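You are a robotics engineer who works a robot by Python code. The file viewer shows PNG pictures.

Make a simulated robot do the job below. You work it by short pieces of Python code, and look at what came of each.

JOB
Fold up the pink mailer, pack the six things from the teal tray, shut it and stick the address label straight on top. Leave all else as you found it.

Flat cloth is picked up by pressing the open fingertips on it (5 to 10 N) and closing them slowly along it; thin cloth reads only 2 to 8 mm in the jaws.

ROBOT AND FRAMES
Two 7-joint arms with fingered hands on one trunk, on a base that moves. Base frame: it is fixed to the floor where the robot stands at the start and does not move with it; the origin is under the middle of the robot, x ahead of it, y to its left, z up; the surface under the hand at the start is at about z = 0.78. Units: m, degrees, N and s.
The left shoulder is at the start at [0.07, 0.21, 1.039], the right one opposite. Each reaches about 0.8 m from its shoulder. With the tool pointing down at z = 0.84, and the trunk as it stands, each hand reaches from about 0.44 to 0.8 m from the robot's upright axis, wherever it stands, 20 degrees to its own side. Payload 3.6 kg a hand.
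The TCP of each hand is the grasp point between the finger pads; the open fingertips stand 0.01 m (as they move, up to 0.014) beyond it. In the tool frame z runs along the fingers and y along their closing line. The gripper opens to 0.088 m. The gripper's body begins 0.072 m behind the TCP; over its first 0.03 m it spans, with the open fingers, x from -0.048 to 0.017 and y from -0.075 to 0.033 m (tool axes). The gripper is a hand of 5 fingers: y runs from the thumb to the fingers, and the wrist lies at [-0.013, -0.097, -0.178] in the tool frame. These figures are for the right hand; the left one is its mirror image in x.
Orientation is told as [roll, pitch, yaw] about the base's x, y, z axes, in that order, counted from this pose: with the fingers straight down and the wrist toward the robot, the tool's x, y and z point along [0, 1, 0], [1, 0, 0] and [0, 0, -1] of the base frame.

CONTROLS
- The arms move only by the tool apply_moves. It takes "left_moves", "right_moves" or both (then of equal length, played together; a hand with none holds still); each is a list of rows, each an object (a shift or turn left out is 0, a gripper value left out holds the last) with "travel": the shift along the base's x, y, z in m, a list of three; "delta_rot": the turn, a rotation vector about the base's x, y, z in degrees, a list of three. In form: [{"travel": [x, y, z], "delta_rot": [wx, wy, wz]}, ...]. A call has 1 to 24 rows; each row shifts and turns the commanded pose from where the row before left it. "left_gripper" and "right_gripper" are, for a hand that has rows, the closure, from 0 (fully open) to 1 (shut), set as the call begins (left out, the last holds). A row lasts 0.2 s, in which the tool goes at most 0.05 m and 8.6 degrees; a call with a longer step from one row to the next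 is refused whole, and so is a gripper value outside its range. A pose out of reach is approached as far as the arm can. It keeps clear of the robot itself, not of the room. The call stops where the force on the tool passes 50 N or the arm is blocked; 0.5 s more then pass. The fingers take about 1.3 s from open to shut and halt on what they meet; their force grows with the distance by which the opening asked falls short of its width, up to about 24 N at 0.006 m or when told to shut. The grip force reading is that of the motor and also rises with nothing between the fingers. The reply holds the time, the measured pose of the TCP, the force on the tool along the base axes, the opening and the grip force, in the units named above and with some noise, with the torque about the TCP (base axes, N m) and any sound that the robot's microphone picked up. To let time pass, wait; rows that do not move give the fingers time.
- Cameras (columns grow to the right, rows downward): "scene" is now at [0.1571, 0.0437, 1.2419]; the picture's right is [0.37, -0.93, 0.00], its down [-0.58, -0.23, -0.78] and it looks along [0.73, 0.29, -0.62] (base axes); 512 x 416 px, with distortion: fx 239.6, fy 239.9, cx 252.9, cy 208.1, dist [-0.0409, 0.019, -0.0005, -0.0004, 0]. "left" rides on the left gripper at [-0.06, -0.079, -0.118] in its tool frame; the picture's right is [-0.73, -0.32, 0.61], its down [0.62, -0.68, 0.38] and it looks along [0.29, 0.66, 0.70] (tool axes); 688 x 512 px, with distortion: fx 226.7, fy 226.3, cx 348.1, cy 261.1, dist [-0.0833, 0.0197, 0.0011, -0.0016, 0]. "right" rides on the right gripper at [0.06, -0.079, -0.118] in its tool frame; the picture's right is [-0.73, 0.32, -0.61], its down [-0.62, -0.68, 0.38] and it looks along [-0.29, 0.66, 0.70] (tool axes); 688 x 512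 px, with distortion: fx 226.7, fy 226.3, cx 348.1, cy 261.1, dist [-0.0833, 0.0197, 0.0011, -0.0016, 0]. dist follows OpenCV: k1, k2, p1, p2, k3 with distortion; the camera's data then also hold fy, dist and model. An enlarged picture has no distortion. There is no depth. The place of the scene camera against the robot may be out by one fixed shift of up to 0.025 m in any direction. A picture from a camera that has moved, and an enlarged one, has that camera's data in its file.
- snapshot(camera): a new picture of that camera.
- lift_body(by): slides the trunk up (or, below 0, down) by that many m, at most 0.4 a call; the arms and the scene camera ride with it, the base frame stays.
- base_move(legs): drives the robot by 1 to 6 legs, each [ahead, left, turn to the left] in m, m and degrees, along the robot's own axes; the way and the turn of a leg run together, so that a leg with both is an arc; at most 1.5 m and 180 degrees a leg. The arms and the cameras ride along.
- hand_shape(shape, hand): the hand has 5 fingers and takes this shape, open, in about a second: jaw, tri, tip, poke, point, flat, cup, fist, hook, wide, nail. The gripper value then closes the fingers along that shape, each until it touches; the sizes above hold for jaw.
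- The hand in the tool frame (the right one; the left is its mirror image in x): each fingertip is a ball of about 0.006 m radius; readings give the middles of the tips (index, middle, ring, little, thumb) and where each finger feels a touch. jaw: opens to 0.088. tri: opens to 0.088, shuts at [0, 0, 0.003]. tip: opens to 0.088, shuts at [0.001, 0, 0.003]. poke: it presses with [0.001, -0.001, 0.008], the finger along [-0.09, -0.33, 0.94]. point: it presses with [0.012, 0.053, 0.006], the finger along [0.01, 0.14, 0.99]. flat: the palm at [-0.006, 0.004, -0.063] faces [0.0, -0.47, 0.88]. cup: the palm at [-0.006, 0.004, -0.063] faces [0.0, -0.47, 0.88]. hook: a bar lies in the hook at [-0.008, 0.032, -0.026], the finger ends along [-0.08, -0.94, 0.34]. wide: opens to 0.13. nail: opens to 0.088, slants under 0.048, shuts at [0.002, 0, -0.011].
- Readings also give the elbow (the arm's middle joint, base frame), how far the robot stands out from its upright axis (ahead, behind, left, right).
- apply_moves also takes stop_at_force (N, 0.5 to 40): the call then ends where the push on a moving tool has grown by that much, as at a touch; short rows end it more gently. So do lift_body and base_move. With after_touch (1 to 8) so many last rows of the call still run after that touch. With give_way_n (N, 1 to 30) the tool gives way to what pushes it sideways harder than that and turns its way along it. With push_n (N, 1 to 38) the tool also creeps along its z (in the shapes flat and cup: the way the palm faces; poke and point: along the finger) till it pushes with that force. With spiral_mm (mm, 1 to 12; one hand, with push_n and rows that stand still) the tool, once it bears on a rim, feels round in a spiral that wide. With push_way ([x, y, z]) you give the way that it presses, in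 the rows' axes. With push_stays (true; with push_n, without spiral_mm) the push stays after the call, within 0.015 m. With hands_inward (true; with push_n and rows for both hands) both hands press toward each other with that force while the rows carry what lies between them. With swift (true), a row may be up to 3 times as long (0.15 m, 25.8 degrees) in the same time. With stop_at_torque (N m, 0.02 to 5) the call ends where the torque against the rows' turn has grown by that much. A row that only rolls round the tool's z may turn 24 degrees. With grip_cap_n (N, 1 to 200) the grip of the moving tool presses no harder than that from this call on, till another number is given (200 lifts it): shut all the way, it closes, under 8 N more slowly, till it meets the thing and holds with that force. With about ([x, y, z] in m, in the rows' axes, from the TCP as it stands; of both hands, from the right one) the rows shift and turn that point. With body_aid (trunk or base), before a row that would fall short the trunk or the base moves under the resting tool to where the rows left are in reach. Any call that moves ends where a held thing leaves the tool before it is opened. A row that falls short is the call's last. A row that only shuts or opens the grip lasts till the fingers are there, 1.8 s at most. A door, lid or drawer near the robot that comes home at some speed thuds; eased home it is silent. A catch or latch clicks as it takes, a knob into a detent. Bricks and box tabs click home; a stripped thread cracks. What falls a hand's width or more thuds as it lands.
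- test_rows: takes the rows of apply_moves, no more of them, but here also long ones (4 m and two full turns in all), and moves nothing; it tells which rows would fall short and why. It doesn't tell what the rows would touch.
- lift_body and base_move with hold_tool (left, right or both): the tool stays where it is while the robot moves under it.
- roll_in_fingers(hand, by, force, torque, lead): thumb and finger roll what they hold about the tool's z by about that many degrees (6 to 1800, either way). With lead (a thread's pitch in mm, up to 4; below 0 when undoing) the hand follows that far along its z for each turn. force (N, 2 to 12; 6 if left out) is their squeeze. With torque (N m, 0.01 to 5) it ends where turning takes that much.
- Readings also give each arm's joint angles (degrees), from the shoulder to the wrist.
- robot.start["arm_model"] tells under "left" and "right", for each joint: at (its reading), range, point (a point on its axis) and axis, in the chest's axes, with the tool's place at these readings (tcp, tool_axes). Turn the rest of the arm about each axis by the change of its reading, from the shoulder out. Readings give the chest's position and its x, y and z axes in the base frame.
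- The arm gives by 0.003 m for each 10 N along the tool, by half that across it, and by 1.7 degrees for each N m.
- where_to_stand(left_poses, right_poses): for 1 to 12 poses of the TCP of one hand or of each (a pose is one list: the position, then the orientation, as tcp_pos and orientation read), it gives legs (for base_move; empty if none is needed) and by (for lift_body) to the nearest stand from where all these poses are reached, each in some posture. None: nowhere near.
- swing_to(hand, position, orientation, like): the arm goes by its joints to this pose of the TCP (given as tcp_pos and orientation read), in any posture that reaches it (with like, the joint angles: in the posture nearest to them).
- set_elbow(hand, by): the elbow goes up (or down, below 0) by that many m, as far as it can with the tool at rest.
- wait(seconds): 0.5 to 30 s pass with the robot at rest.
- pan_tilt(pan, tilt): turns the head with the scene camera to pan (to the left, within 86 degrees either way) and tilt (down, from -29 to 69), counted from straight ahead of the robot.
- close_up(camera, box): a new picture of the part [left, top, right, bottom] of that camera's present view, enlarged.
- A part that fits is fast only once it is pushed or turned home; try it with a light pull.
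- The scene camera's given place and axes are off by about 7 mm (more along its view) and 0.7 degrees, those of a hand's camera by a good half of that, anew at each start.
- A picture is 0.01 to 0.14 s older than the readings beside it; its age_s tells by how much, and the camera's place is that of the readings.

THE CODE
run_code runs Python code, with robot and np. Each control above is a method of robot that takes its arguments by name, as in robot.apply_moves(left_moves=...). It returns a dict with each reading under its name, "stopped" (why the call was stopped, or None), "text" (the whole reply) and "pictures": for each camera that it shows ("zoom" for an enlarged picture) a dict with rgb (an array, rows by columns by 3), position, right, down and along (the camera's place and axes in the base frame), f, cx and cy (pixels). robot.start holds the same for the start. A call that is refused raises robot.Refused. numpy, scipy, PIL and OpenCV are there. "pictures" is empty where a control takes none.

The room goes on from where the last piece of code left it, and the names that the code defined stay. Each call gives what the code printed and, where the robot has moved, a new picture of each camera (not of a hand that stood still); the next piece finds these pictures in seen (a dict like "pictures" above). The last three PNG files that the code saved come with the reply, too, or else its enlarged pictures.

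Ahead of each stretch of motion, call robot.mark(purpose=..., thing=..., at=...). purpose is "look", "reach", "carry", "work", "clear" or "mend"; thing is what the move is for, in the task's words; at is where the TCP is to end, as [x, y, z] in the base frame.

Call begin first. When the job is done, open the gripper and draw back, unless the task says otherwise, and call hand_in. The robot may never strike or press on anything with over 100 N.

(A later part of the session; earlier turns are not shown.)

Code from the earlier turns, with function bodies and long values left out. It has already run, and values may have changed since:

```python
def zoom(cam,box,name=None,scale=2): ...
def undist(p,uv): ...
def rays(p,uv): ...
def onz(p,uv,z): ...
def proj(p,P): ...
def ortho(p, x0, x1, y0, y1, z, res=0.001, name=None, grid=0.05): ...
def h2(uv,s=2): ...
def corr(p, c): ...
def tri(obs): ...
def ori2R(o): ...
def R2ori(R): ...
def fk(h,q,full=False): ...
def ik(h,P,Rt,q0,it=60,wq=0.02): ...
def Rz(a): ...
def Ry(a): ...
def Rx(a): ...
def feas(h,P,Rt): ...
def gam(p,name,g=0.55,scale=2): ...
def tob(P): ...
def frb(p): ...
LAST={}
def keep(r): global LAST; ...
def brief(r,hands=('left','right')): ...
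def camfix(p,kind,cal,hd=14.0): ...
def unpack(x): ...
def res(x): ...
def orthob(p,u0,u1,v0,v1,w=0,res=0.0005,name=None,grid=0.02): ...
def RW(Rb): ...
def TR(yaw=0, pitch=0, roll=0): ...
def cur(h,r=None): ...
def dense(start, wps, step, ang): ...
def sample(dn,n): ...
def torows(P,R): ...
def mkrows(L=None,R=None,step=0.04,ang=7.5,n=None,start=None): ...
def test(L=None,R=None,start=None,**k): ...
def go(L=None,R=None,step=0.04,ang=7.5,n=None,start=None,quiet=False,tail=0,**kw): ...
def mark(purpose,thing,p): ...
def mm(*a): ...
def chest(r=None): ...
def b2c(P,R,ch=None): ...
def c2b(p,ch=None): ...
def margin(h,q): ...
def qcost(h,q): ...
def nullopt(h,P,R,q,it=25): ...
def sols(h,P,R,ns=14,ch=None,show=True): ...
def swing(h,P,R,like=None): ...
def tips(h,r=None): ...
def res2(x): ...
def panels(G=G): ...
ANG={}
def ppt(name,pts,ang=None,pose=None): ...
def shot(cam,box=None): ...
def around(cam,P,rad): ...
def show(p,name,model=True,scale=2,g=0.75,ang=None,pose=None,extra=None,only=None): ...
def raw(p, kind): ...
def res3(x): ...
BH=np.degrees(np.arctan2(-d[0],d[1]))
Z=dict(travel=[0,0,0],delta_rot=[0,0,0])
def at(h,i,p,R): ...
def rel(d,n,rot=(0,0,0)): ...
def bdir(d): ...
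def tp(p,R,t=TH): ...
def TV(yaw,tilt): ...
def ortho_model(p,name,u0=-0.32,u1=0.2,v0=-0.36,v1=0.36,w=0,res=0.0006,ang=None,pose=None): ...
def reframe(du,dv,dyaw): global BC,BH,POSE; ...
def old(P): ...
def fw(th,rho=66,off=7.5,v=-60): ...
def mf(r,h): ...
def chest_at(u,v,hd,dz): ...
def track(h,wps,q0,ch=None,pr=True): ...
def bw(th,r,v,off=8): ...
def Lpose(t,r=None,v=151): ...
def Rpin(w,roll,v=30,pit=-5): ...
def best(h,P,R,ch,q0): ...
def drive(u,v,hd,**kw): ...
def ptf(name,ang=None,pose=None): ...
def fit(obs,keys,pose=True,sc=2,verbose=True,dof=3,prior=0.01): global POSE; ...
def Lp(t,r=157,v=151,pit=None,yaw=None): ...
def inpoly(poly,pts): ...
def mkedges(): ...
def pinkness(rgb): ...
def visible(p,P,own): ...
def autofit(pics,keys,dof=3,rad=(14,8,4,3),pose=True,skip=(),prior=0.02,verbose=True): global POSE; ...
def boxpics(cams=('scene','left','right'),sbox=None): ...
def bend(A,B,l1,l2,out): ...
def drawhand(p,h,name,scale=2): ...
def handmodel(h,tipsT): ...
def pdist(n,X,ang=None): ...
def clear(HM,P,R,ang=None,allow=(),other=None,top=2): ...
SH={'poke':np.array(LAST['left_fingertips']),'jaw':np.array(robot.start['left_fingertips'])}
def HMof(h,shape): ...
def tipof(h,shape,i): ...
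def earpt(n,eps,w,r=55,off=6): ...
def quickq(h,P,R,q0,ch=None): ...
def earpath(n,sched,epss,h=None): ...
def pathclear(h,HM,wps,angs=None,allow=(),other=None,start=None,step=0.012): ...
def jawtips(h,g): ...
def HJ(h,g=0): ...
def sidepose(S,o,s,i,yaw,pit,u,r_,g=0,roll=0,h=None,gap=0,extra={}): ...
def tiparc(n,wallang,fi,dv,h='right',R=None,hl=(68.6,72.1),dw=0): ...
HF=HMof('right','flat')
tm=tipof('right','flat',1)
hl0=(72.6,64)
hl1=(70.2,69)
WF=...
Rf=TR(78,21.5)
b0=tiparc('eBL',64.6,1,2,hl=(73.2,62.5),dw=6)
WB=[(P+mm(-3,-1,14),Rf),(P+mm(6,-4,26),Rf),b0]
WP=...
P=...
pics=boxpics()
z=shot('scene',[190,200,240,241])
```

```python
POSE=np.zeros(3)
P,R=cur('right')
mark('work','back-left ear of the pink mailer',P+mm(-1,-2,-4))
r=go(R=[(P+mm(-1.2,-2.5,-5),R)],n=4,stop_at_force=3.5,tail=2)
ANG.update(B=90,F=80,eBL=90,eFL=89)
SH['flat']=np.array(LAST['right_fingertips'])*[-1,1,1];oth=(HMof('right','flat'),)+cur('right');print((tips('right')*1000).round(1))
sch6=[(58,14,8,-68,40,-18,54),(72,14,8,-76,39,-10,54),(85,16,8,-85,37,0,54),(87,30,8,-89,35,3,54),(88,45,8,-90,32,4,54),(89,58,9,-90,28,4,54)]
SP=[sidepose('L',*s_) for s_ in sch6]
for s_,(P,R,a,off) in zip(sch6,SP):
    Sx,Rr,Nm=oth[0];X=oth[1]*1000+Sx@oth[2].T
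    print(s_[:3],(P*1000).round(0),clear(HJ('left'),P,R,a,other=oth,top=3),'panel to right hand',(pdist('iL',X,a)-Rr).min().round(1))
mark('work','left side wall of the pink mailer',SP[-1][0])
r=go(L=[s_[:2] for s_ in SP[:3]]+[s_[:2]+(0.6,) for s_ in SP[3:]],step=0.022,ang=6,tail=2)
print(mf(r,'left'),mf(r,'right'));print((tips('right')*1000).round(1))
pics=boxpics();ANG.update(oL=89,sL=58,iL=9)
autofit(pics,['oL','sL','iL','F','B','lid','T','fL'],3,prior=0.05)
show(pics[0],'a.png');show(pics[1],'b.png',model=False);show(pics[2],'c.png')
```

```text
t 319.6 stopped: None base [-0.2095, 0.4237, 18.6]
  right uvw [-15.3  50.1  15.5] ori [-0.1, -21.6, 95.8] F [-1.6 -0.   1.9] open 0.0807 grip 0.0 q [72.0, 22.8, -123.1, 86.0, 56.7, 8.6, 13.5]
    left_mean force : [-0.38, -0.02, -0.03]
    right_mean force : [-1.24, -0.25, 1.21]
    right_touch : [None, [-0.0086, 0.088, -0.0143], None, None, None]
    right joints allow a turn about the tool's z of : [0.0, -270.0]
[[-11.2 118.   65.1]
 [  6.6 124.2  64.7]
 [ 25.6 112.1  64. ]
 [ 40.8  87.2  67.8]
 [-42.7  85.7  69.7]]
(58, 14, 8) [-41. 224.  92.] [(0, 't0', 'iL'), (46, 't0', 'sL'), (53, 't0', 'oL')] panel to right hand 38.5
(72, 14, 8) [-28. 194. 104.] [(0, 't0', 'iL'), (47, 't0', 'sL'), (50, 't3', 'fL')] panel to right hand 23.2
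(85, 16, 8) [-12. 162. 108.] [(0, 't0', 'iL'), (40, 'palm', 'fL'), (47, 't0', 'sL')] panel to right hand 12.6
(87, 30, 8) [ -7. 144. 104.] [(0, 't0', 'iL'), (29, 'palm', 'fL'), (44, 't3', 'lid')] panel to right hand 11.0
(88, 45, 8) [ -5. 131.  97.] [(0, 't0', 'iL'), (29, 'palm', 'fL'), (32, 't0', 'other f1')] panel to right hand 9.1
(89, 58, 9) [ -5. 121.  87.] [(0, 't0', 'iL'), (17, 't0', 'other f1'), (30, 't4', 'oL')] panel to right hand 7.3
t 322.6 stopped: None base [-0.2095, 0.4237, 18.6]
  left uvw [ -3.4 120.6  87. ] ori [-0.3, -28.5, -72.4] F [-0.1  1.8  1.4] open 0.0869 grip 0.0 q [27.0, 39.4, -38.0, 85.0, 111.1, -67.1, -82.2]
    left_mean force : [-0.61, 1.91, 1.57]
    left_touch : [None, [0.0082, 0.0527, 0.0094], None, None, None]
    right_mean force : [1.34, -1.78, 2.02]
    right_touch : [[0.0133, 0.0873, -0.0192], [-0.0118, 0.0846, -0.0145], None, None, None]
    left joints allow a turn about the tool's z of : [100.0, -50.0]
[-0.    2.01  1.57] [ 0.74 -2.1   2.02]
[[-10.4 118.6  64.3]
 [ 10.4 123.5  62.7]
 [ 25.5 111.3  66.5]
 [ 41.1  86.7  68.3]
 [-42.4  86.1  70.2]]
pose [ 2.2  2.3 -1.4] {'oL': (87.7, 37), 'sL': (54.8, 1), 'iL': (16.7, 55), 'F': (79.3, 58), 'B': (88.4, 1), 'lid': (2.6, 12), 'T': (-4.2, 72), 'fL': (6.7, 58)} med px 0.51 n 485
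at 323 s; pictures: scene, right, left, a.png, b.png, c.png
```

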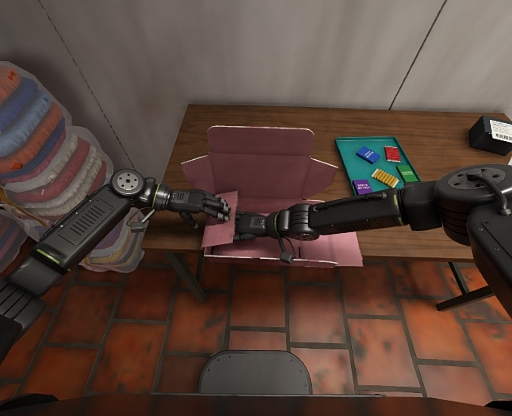

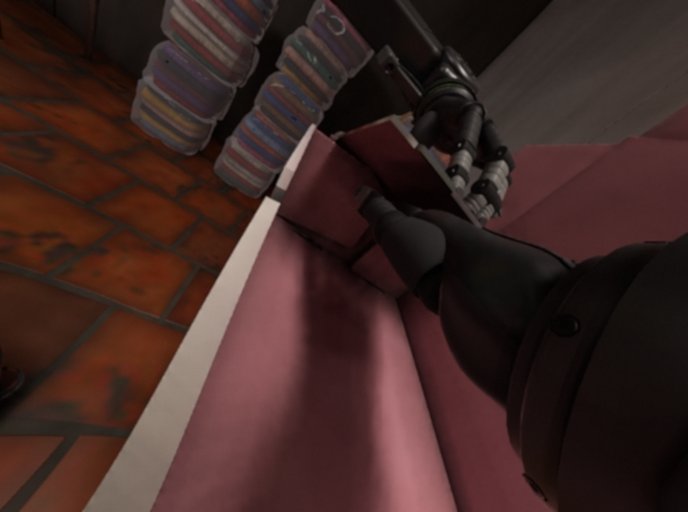

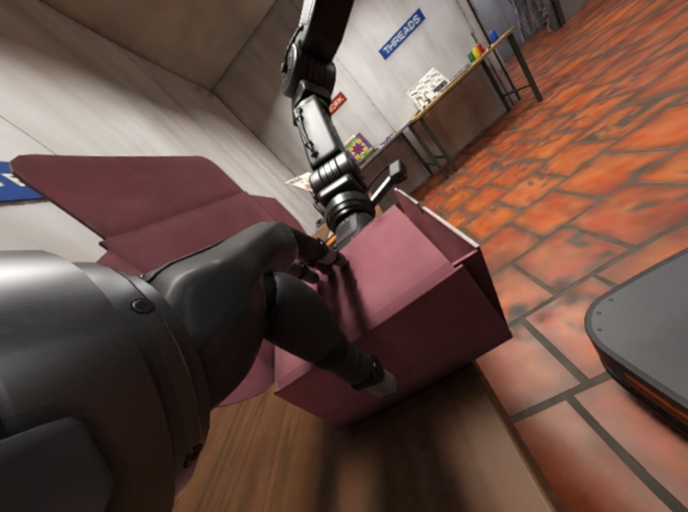

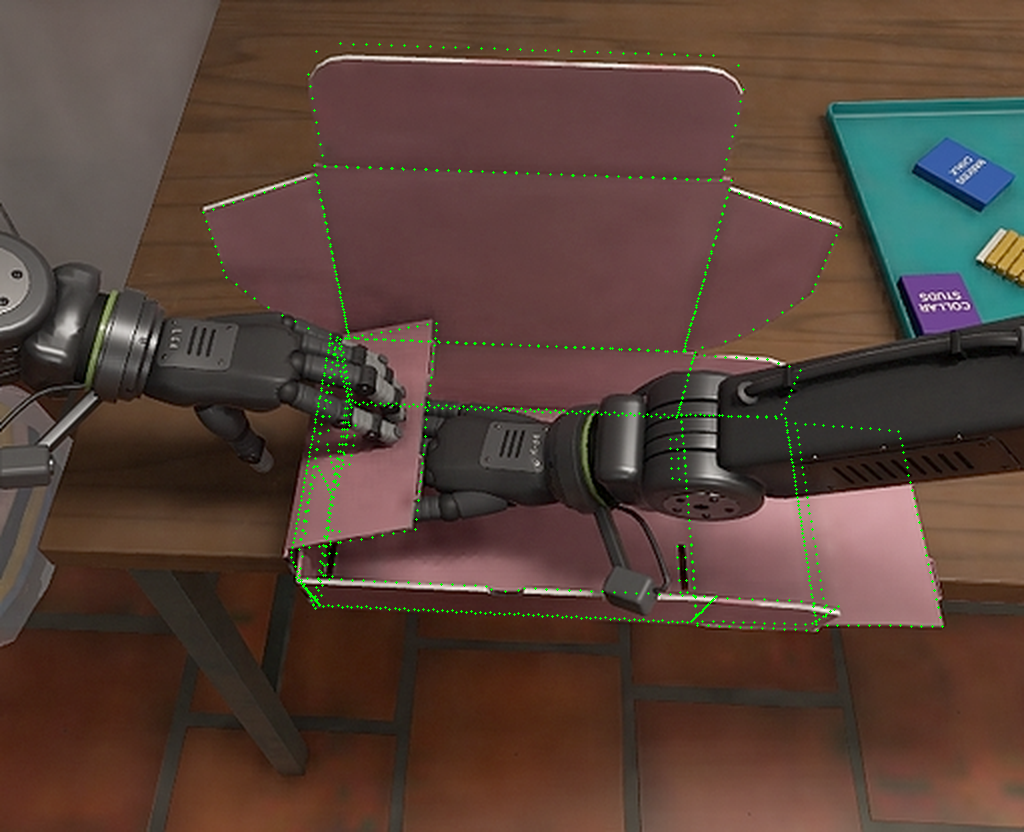

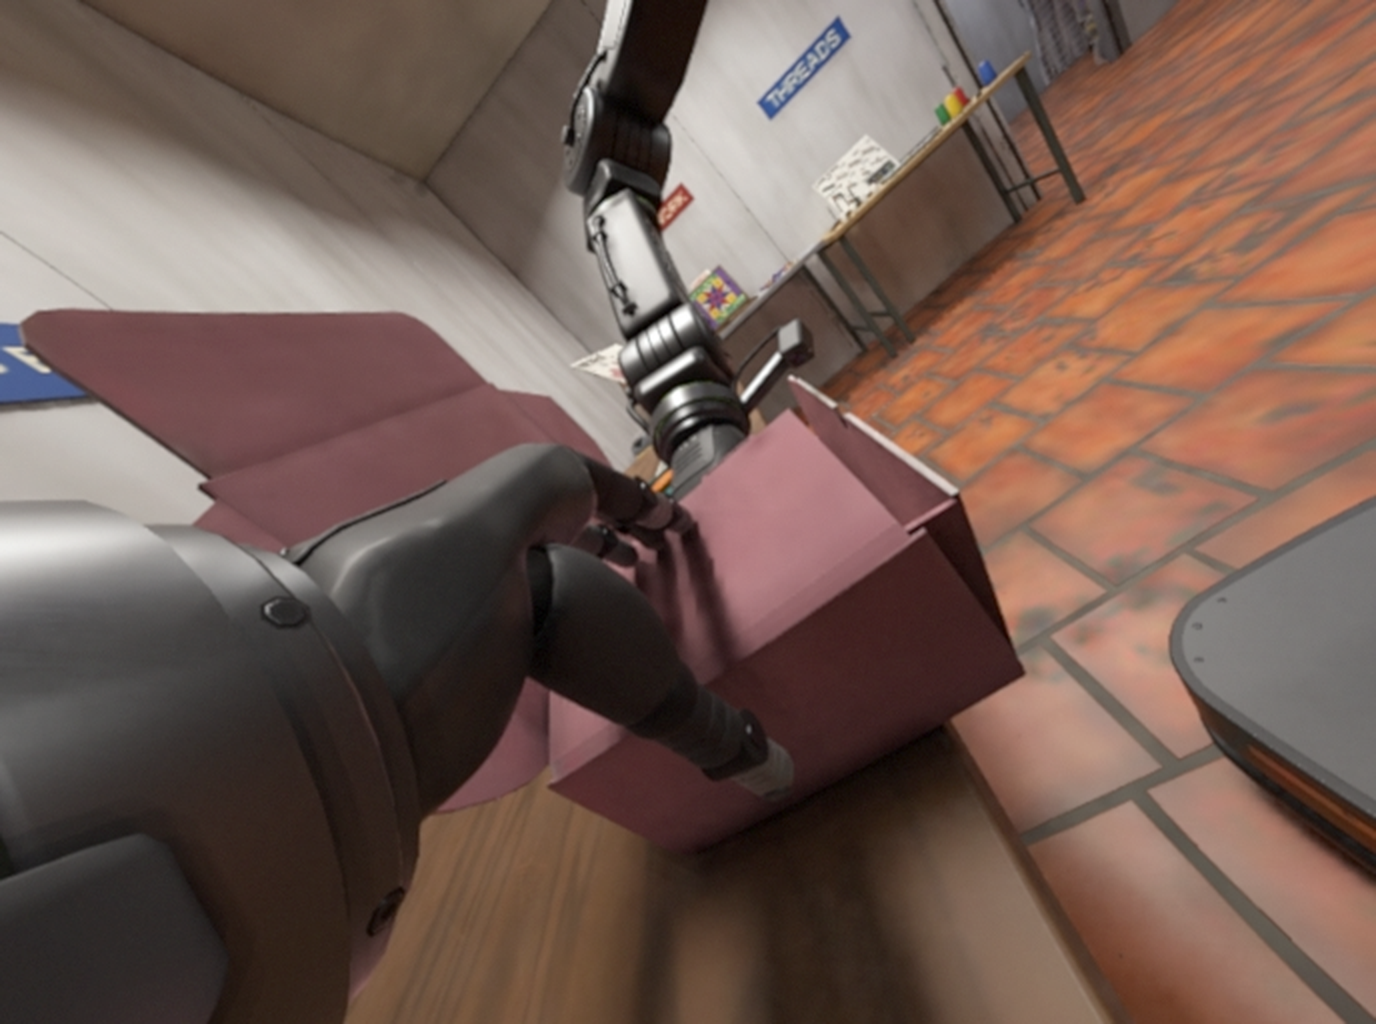

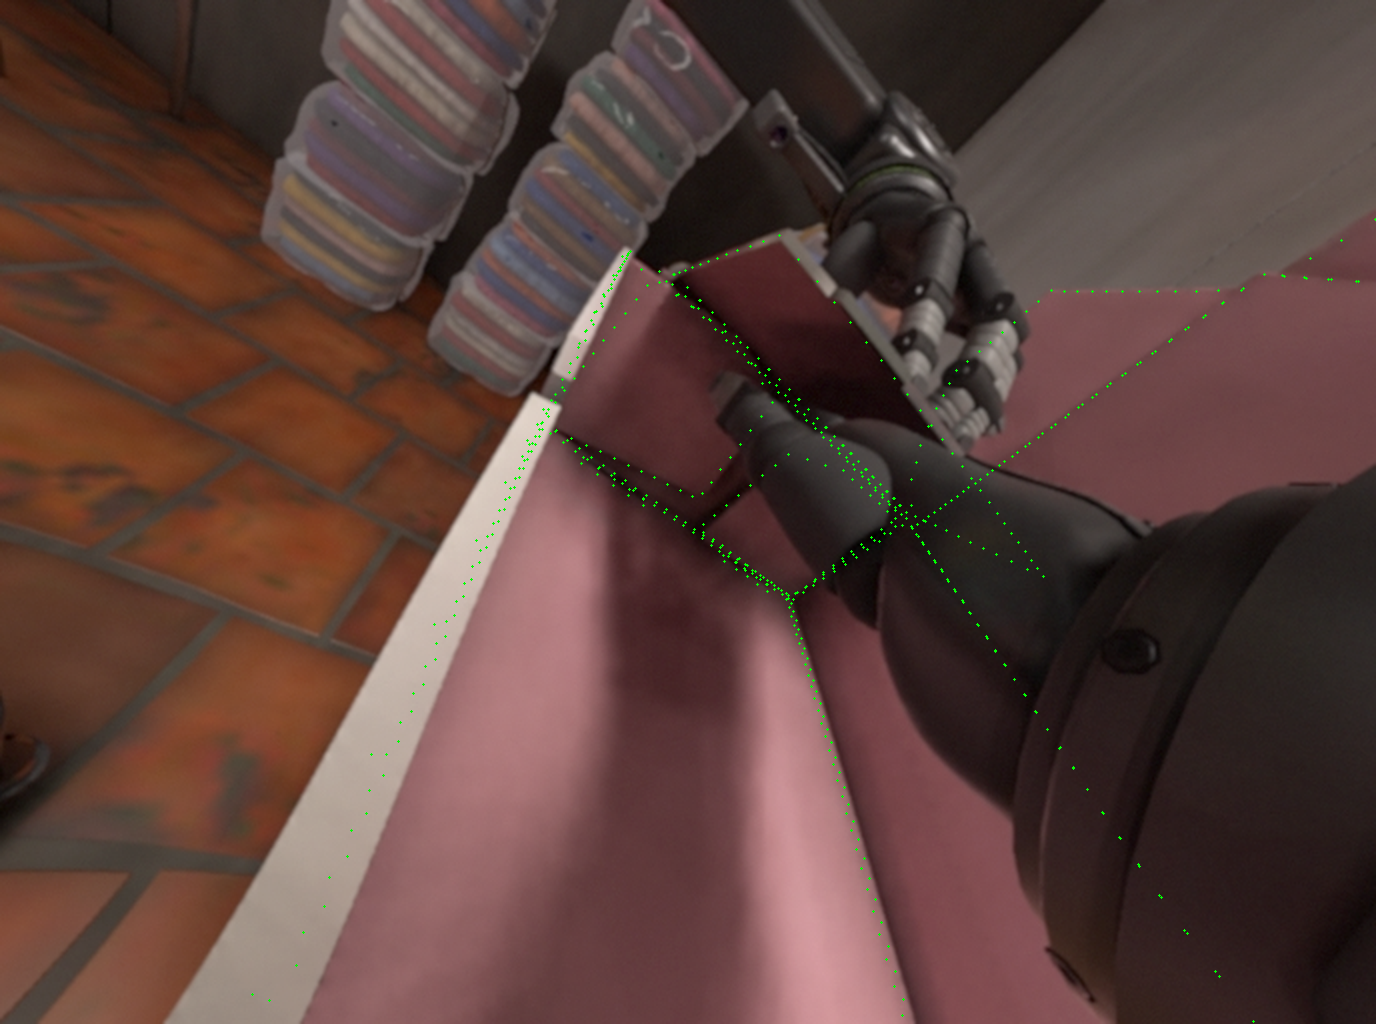

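```python
print(POSE);reframe(*POSE[:3]);ANG.update(T=0)
P,R=cur('right');Pl,Rl=cur('left');print((Pl*1000).round(1),(tips('left')*1000).round(1)[[1,4]])
sch7=[(89,65,12,-90,27,3,53),(90,68,15,-90,26,3,52),(90,72,19,-90,25,3,52)]
SP=[sidepose('L',*s_) for s_ in sch7]
for s_ in SP: print((s_[0]*1000).round(1))
mark('work','left side wall of the pink mailer',SP[-1][0])
r=go(L=[SP[0][:2]],n=2,quiet=True)
print(r['stopped'],(tips('right')*1000).round(1)[:2],r.get('right_touch'))
d=R@np.array([0,1,0.]);d[2]=0;d/=np.linalg.norm(d)
Wr=[(P-d*0.012+mm(0,0,2),R),(P-d*0.04+mm(0,0,1),R),(P-d*0.075+mm(0,0,1),R),(P-d*0.105+mm(4,0,6),R),(P-d*0.125+mm(8,0,14),R)]
Wl=[SP[0][0],SP[0][0]*0.6+SP[1][0]*0.4,SP[1][0],(SP[1][0]+SP[2][0])/2,SP[2][0]]
Pl,Rl=cur('left')
rows=dict(right_moves=torows(np.array([P]+[w[0] for w in Wr]),np.array([R]*6))+[Z]*2,left_moves=torows(np.array([SP[0][0]]+Wl),np.array([SP[0][1]]*2+[SP[1][1]]*2+[SP[2][1]]*2))+[Z]*2)
r=robot.apply_moves(**rows);brief(r)
pics=boxpics();ANG.update(oL=90,sL=72,iL=19)
autofit(pics,['oL','sL','iL','F','B','lid','T','fL','eFL','eBL'],3,prior=0.05)
show(pics[0],'a.png');show(pics[1],'b.png',model=False);show(pics[2],'c.png')
```

```text
[ 2.16405119  2.30092145 -1.38869297]
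[ -8.4 118.1  87. ] [[  1.8  72.2 108.7]
 [ -9.5 161.4  61.6]]
[ -5.9 117.4  78.8]
[ -5.9 115.1  72.9]
[ -5.9 113.9  66. ]
None [[-15.8 115.5  65. ]
 [  4.4 121.5  63.2]] [[0.014, 0.0867, -0.0209], [-0.012, 0.0846, -0.0141], [-0.0279, 0.0887, -0.0213], None, None]
t 325.6 stopped: None base [-0.2095, 0.4237, 18.6]
  left uvw [ -6.4 113.6  66.6] ori [0.1, -24.7, -73.9] F [ 1.7 -1.4  4. ] open 0.0856 grip 0.1 q [28.4, 37.8, -40.5, 82.7, 107.2, -67.1, -82.6]
  right uvw [-34.9 -73.7  31.2] ori [-0.1, -21.3, 95.3] F [-0.8 -0.1  0.5] open 0.0806 grip 0.2 q [80.9, 39.5, -134.4, 97.6, 49.1, 16.9, 16.7]
    left_mean force : [1.13, -0.6, 3.16]
    left_touch : [None, [0.0096, 0.05, 0.0077], None, None, None]
    right_mean force : [-0.29, -0.48, 0.32]
    left joints allow a turn about the tool's z of : [100.0, -120.0]
    right joints allow a turn about the tool's z of : [10.0, -260.0]
pose [0.4 0.2 0.1] {'oL': (89.1, 34), 'sL': (31.0, 2), 'iL': (65.1, 11), 'F': (79.2, 78), 'B': (79.2, 3), 'lid': (0.1, 10), 'T': (-1.0, 44), 'fL': (7.4, 67), 'eFL': (79.5, 29), 'eBL': (89.5, 3)} med px 0.68 n 536
at 326 s; pictures: scene, right, left, a.png, b.png, c.png
```

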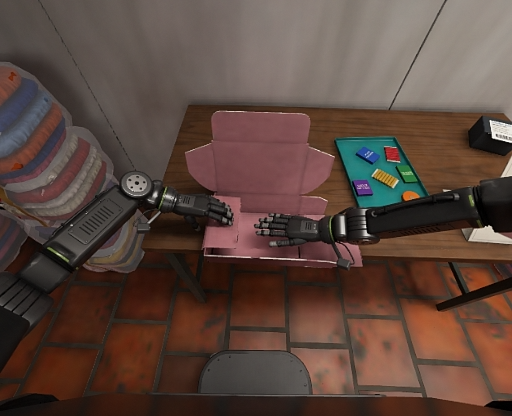

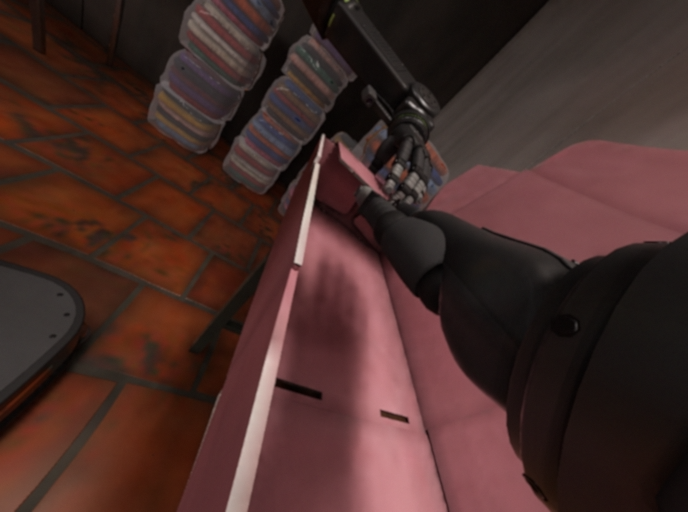

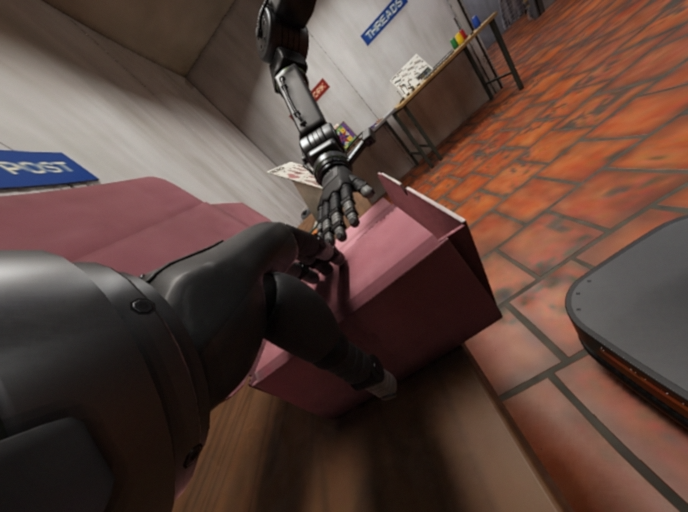

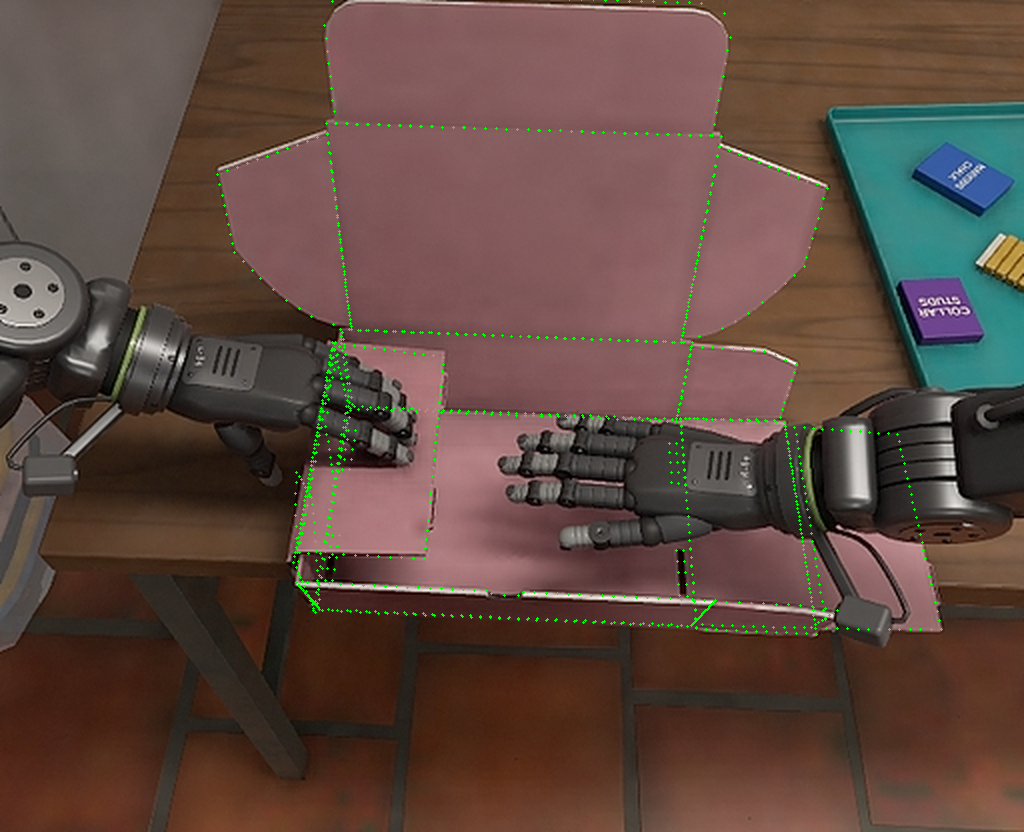

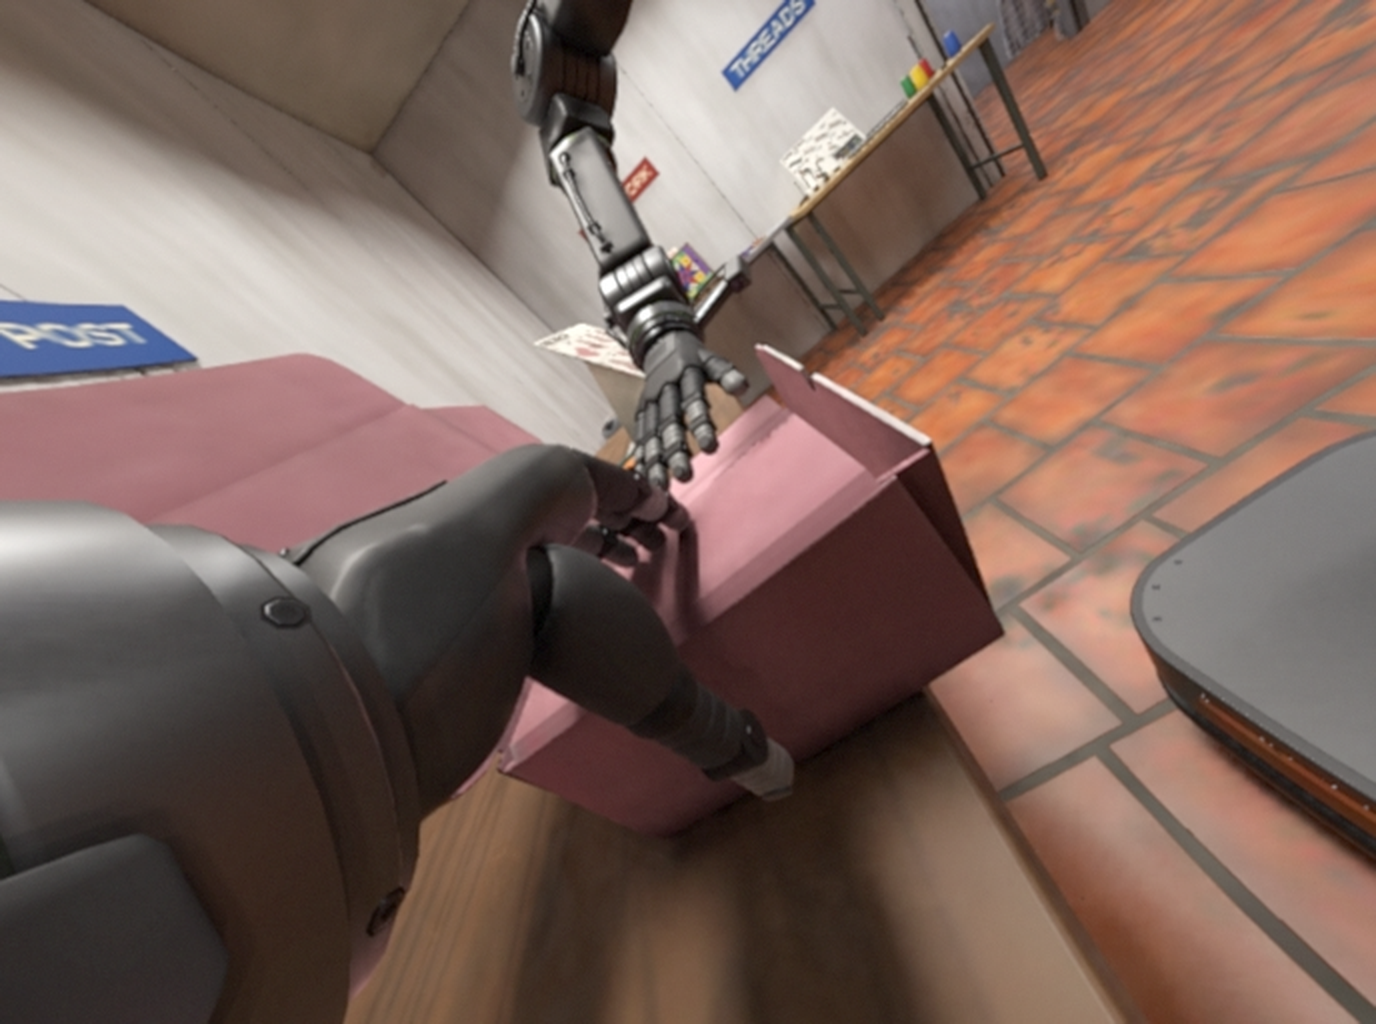

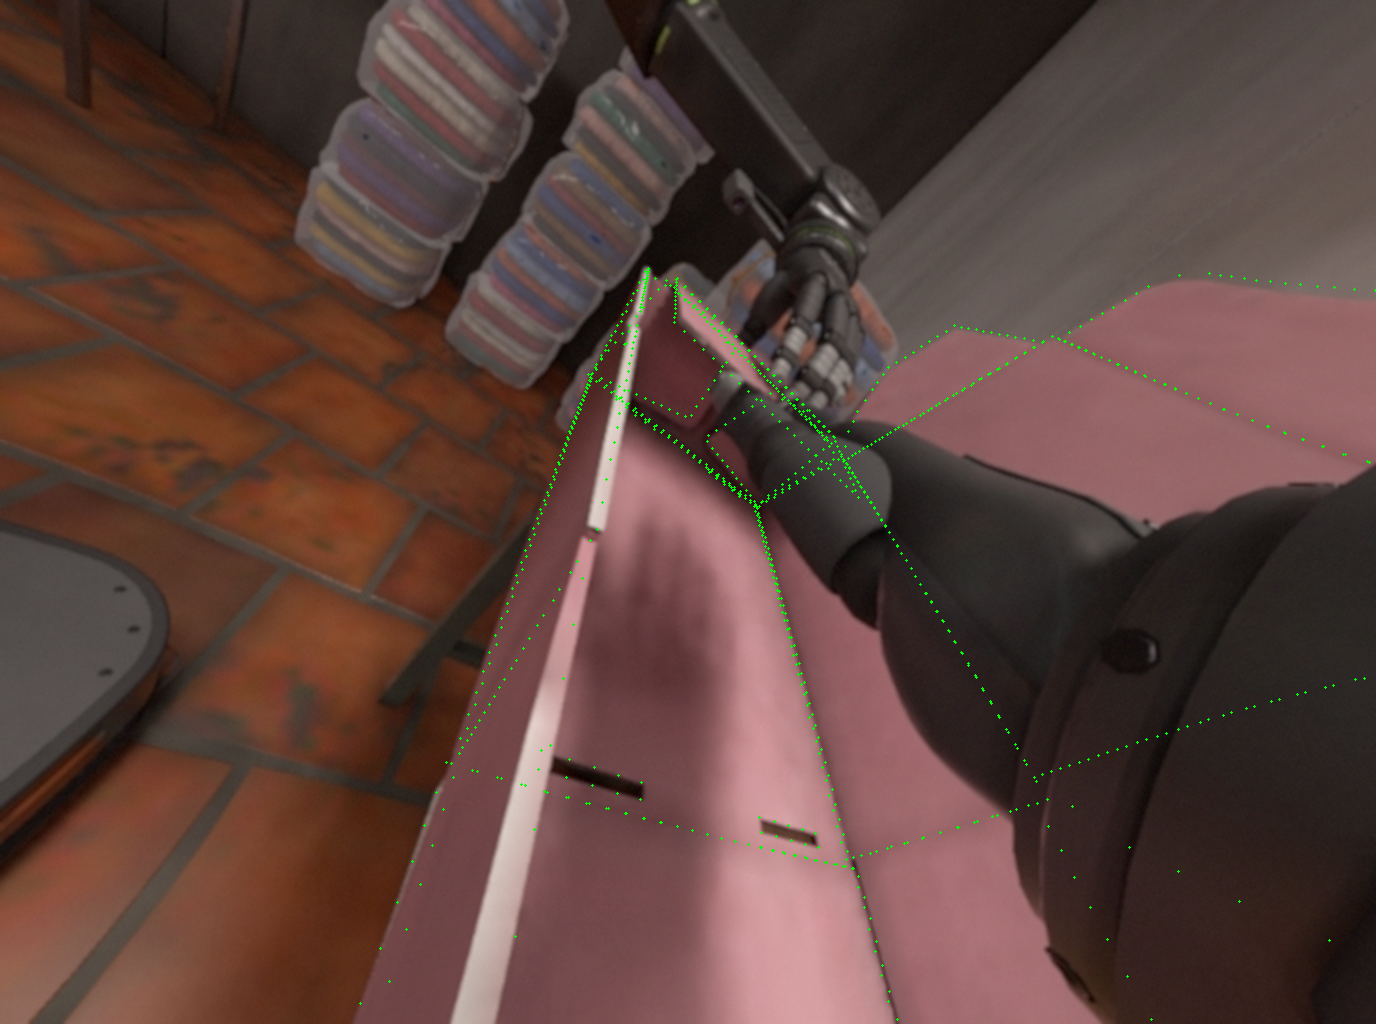

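```python
reframe(*POSE[:3])
z=shot('left',[400,200,490,267]);show(z,'a.png',model=False)
z=shot('right',[300,120,420,209]);show(z,'b.png',model=False,g=0.6)
print((tips('left')*1000).round(1))
def pinchpose(S,phi,r_,pit,vi=120.5,wi=81,u=3,vt=133.7,h=None,yaw=-90):
    h=h or ('left' if S=='L' else 'right');sg=1 if S=='L' else -1;ph=np.radians(phi)
    vf=vi-r_*np.sin(ph)+7.4*np.cos(ph);wf=wi+r_*np.cos(ph)+7.4*np.sin(ph)
    D=(vt-vf)/np.cos(np.radians(pit));g=float(np.clip((100.8-D)/87.8,0,1));R=TR(sg*yaw,pit)
    return mm(u,sg*vf,wf)-R@jawtips(h,g)[1],R,g
PP_=[pinchpose('L',*x) for x in [(105,53,21),(122,52,15),(140,51,9),(155,50,4),(165,49,1)]]
for (P,R,g),ph in zip(PP_,(105,122,140,155,165)):
    a=dict(ANG,oL=90,sL=55,iL=ph-55,F=85,B=85);print((P*1000).round(1),round(g,2),((P+jawtips('left',g)@R.T)*1000).round(0)[[1,4]].tolist(),clear(HJ('left',g),P,R,a,top=4))
```

```text
[[-11.7  66.6  85.9]
 [  2.6  67.   85. ]
 [ 16.4  68.   87.4]
 [ 28.5  77.4 100.9]
 [ -6.5 158.2  44.2]]
[ -5.9 102.6  67.3] 0.34 [[3.0, 67.0, 74.0], [-6.0, 134.0, 50.0]] [(-3, 't4', 'eFL'), (0, 't0', 'iL'), (0, 't4', 'oL'), (4, 'f4', 'sL')]
[ -5.9 104.6  57.7] 0.43 [[3.0, 72.0, 60.0], [-6.0, 134.0, 44.0]] [(-5, 'f4', 'eFL'), (0, 't0', 'iL'), (0, 't4', 'oL'), (3, 'f4', 'sL')]
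[ -6.  108.7  49.1] 0.55 [[3.0, 82.0, 47.0], [-6.0, 134.0, 39.0]] [(-5, 'f4', 'eFL'), (0, 't0', 'iL'), (0, 't4', 'oL'), (2, 'f4', 'sL')]
[ -6.  113.3  43.6] 0.68 [[3.0, 93.0, 39.0], [-6.0, 134.0, 36.0]] [(-6, 'f4', 'eFL'), (0, 't0', 'iL'), (0, 't4', 'oL'), (3, 'f4', 'sL')]
[ -6.  116.9  40.9] 0.77 [[3.0, 101.0, 36.0], [-6.0, 134.0, 35.0]] [(-6, 'f4', 'eFL'), (0, 't0', 'iL'), (0, 't4', 'oL'), (5, 'f4', 'sL')]
at 326 s; pictures: a.png, b.png
```

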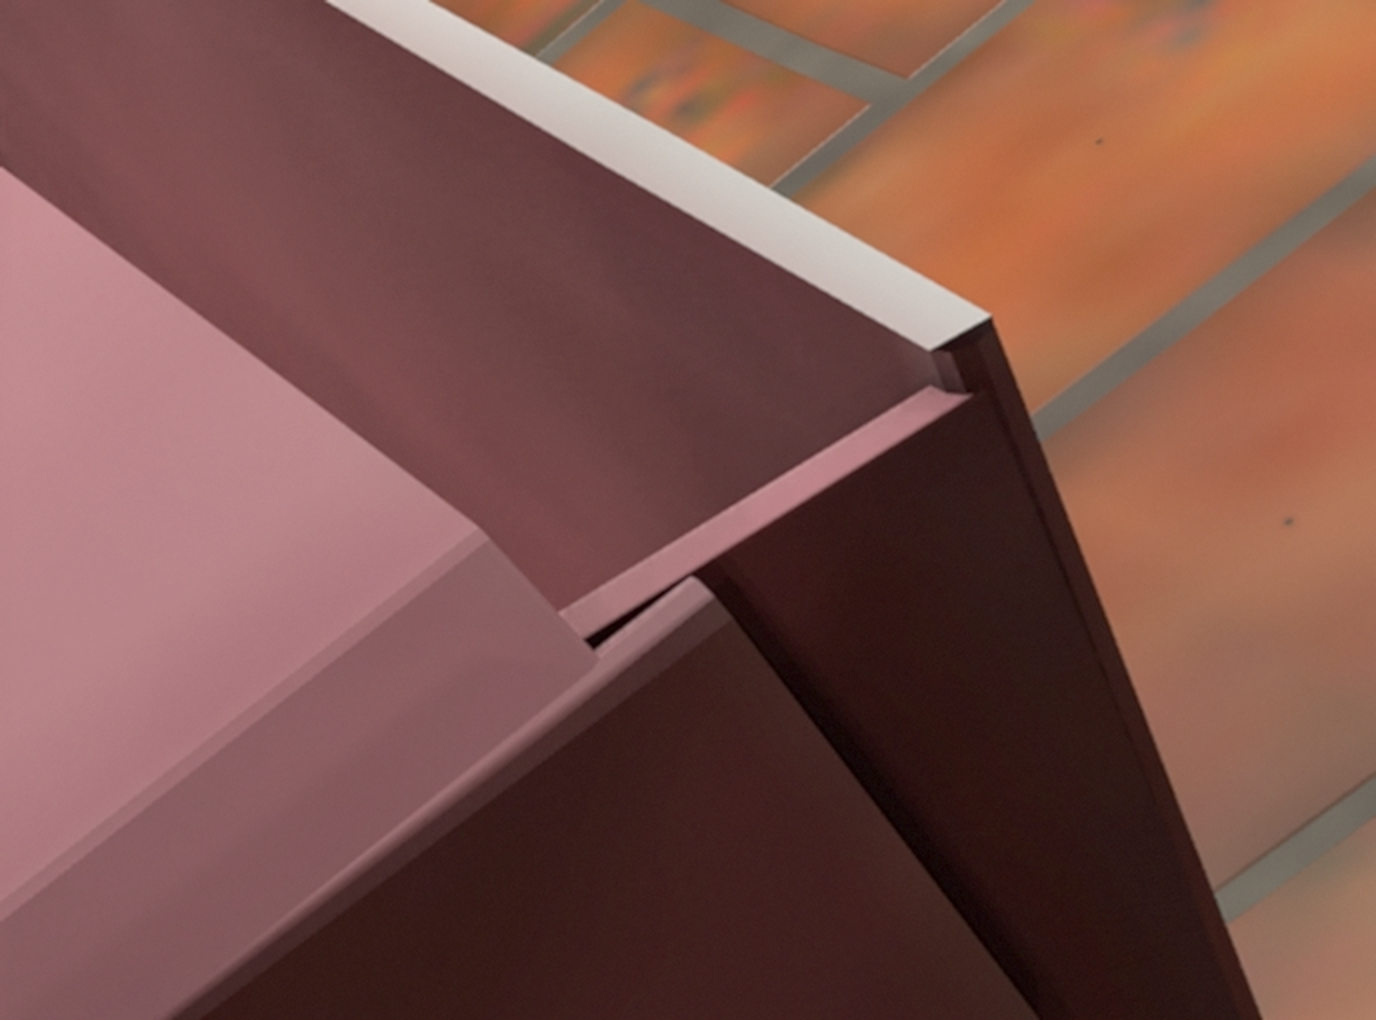

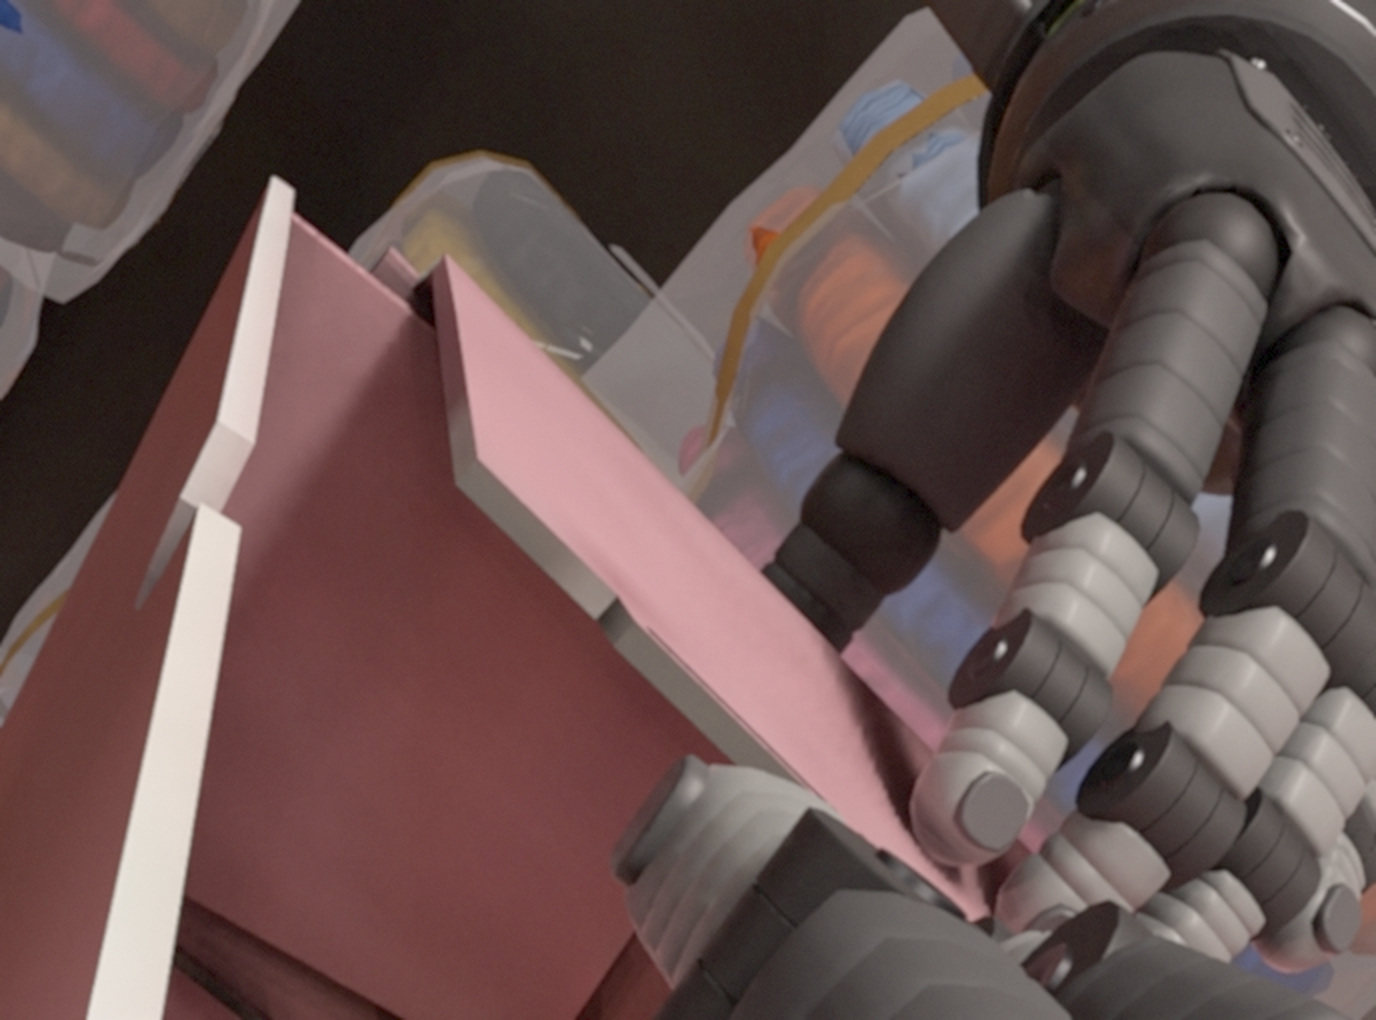

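```python
ANG.update(eFL=91,eBL=91)
mark('work','left side wall of the pink mailer',PP_[2][0])
for (P,R,g) in PP_[:3]:
    r=go(L=[(P,R)],n=3,left_gripper=g,quiet=True)
    print(r['stopped'],(cur('left')[0]*1000).round(1),(tips('left')*1000).round(0)[[1,4]].tolist(),(np.array(r['left_wrist_force'])@Rz(BH)).round(1),r['left_opening'],r['left_finger_force'],r.get('left_touch'))
    if r['stopped']:break
pics=boxpics();ANG.update(oL=90,sL=60,iL=80)
autofit(pics,['oL','sL','iL','F','B','lid','T','fL'],3,prior=0.05)
show(pics[0],'a.png');show(pics[1],'b.png',model=False)
z=shot('right',[290,110,450,229]);show(z,'c.png',model=True,g=0.6)
```

```text
None [ -6.9 100.   69.5] [[2.0, 65.0, 79.0], [-6.0, 129.0, 54.0]] [0.9 0.5 1.5] 0.0562 1.3 [[-0.0049, 0.0307, 0.0073], None, [0.0262, 0.03, 0.0066], None, [0.0, -0.0283, 0.0052]]
None [ -6.1 105.4  57.6] [[3.0, 73.0, 63.0], [-6.0, 131.0, 48.0]] [2.5 0.4 5.4] 0.0459 2.3 [[-0.005, 0.0278, 0.006], [0.0091, 0.0278, 0.007], [0.023, 0.0248, 0.0046], None, [-0.0008, -0.0217, 0.0038]]
None [ -5.7 107.9  54.2] [[3.0, 77.0, 57.0], [-6.0, 132.0, 48.0]] [-1.  -3.4 13.9] 0.0439 5.5 [[-0.0049, 0.0275, 0.006], [0.0108, 0.029, 0.0084], [0.0251, 0.0259, 0.005], None, [0.0002, -0.0192, 0.0022]]
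pose [-0.1 -1.2  0.1] {'oL': (91.5, 29), 'sL': (-48.0, 2), 'iL': (189.6, 21), 'F': (80.6, 76), 'B': (80.1, 3), 'lid': (0.3, 9), 'T': (-1.7, 60), 'fL': (8.7, 65)} med px 0.78 n 560
at 330 s; pictures: scene, left, a.png, b.png, c.png
```

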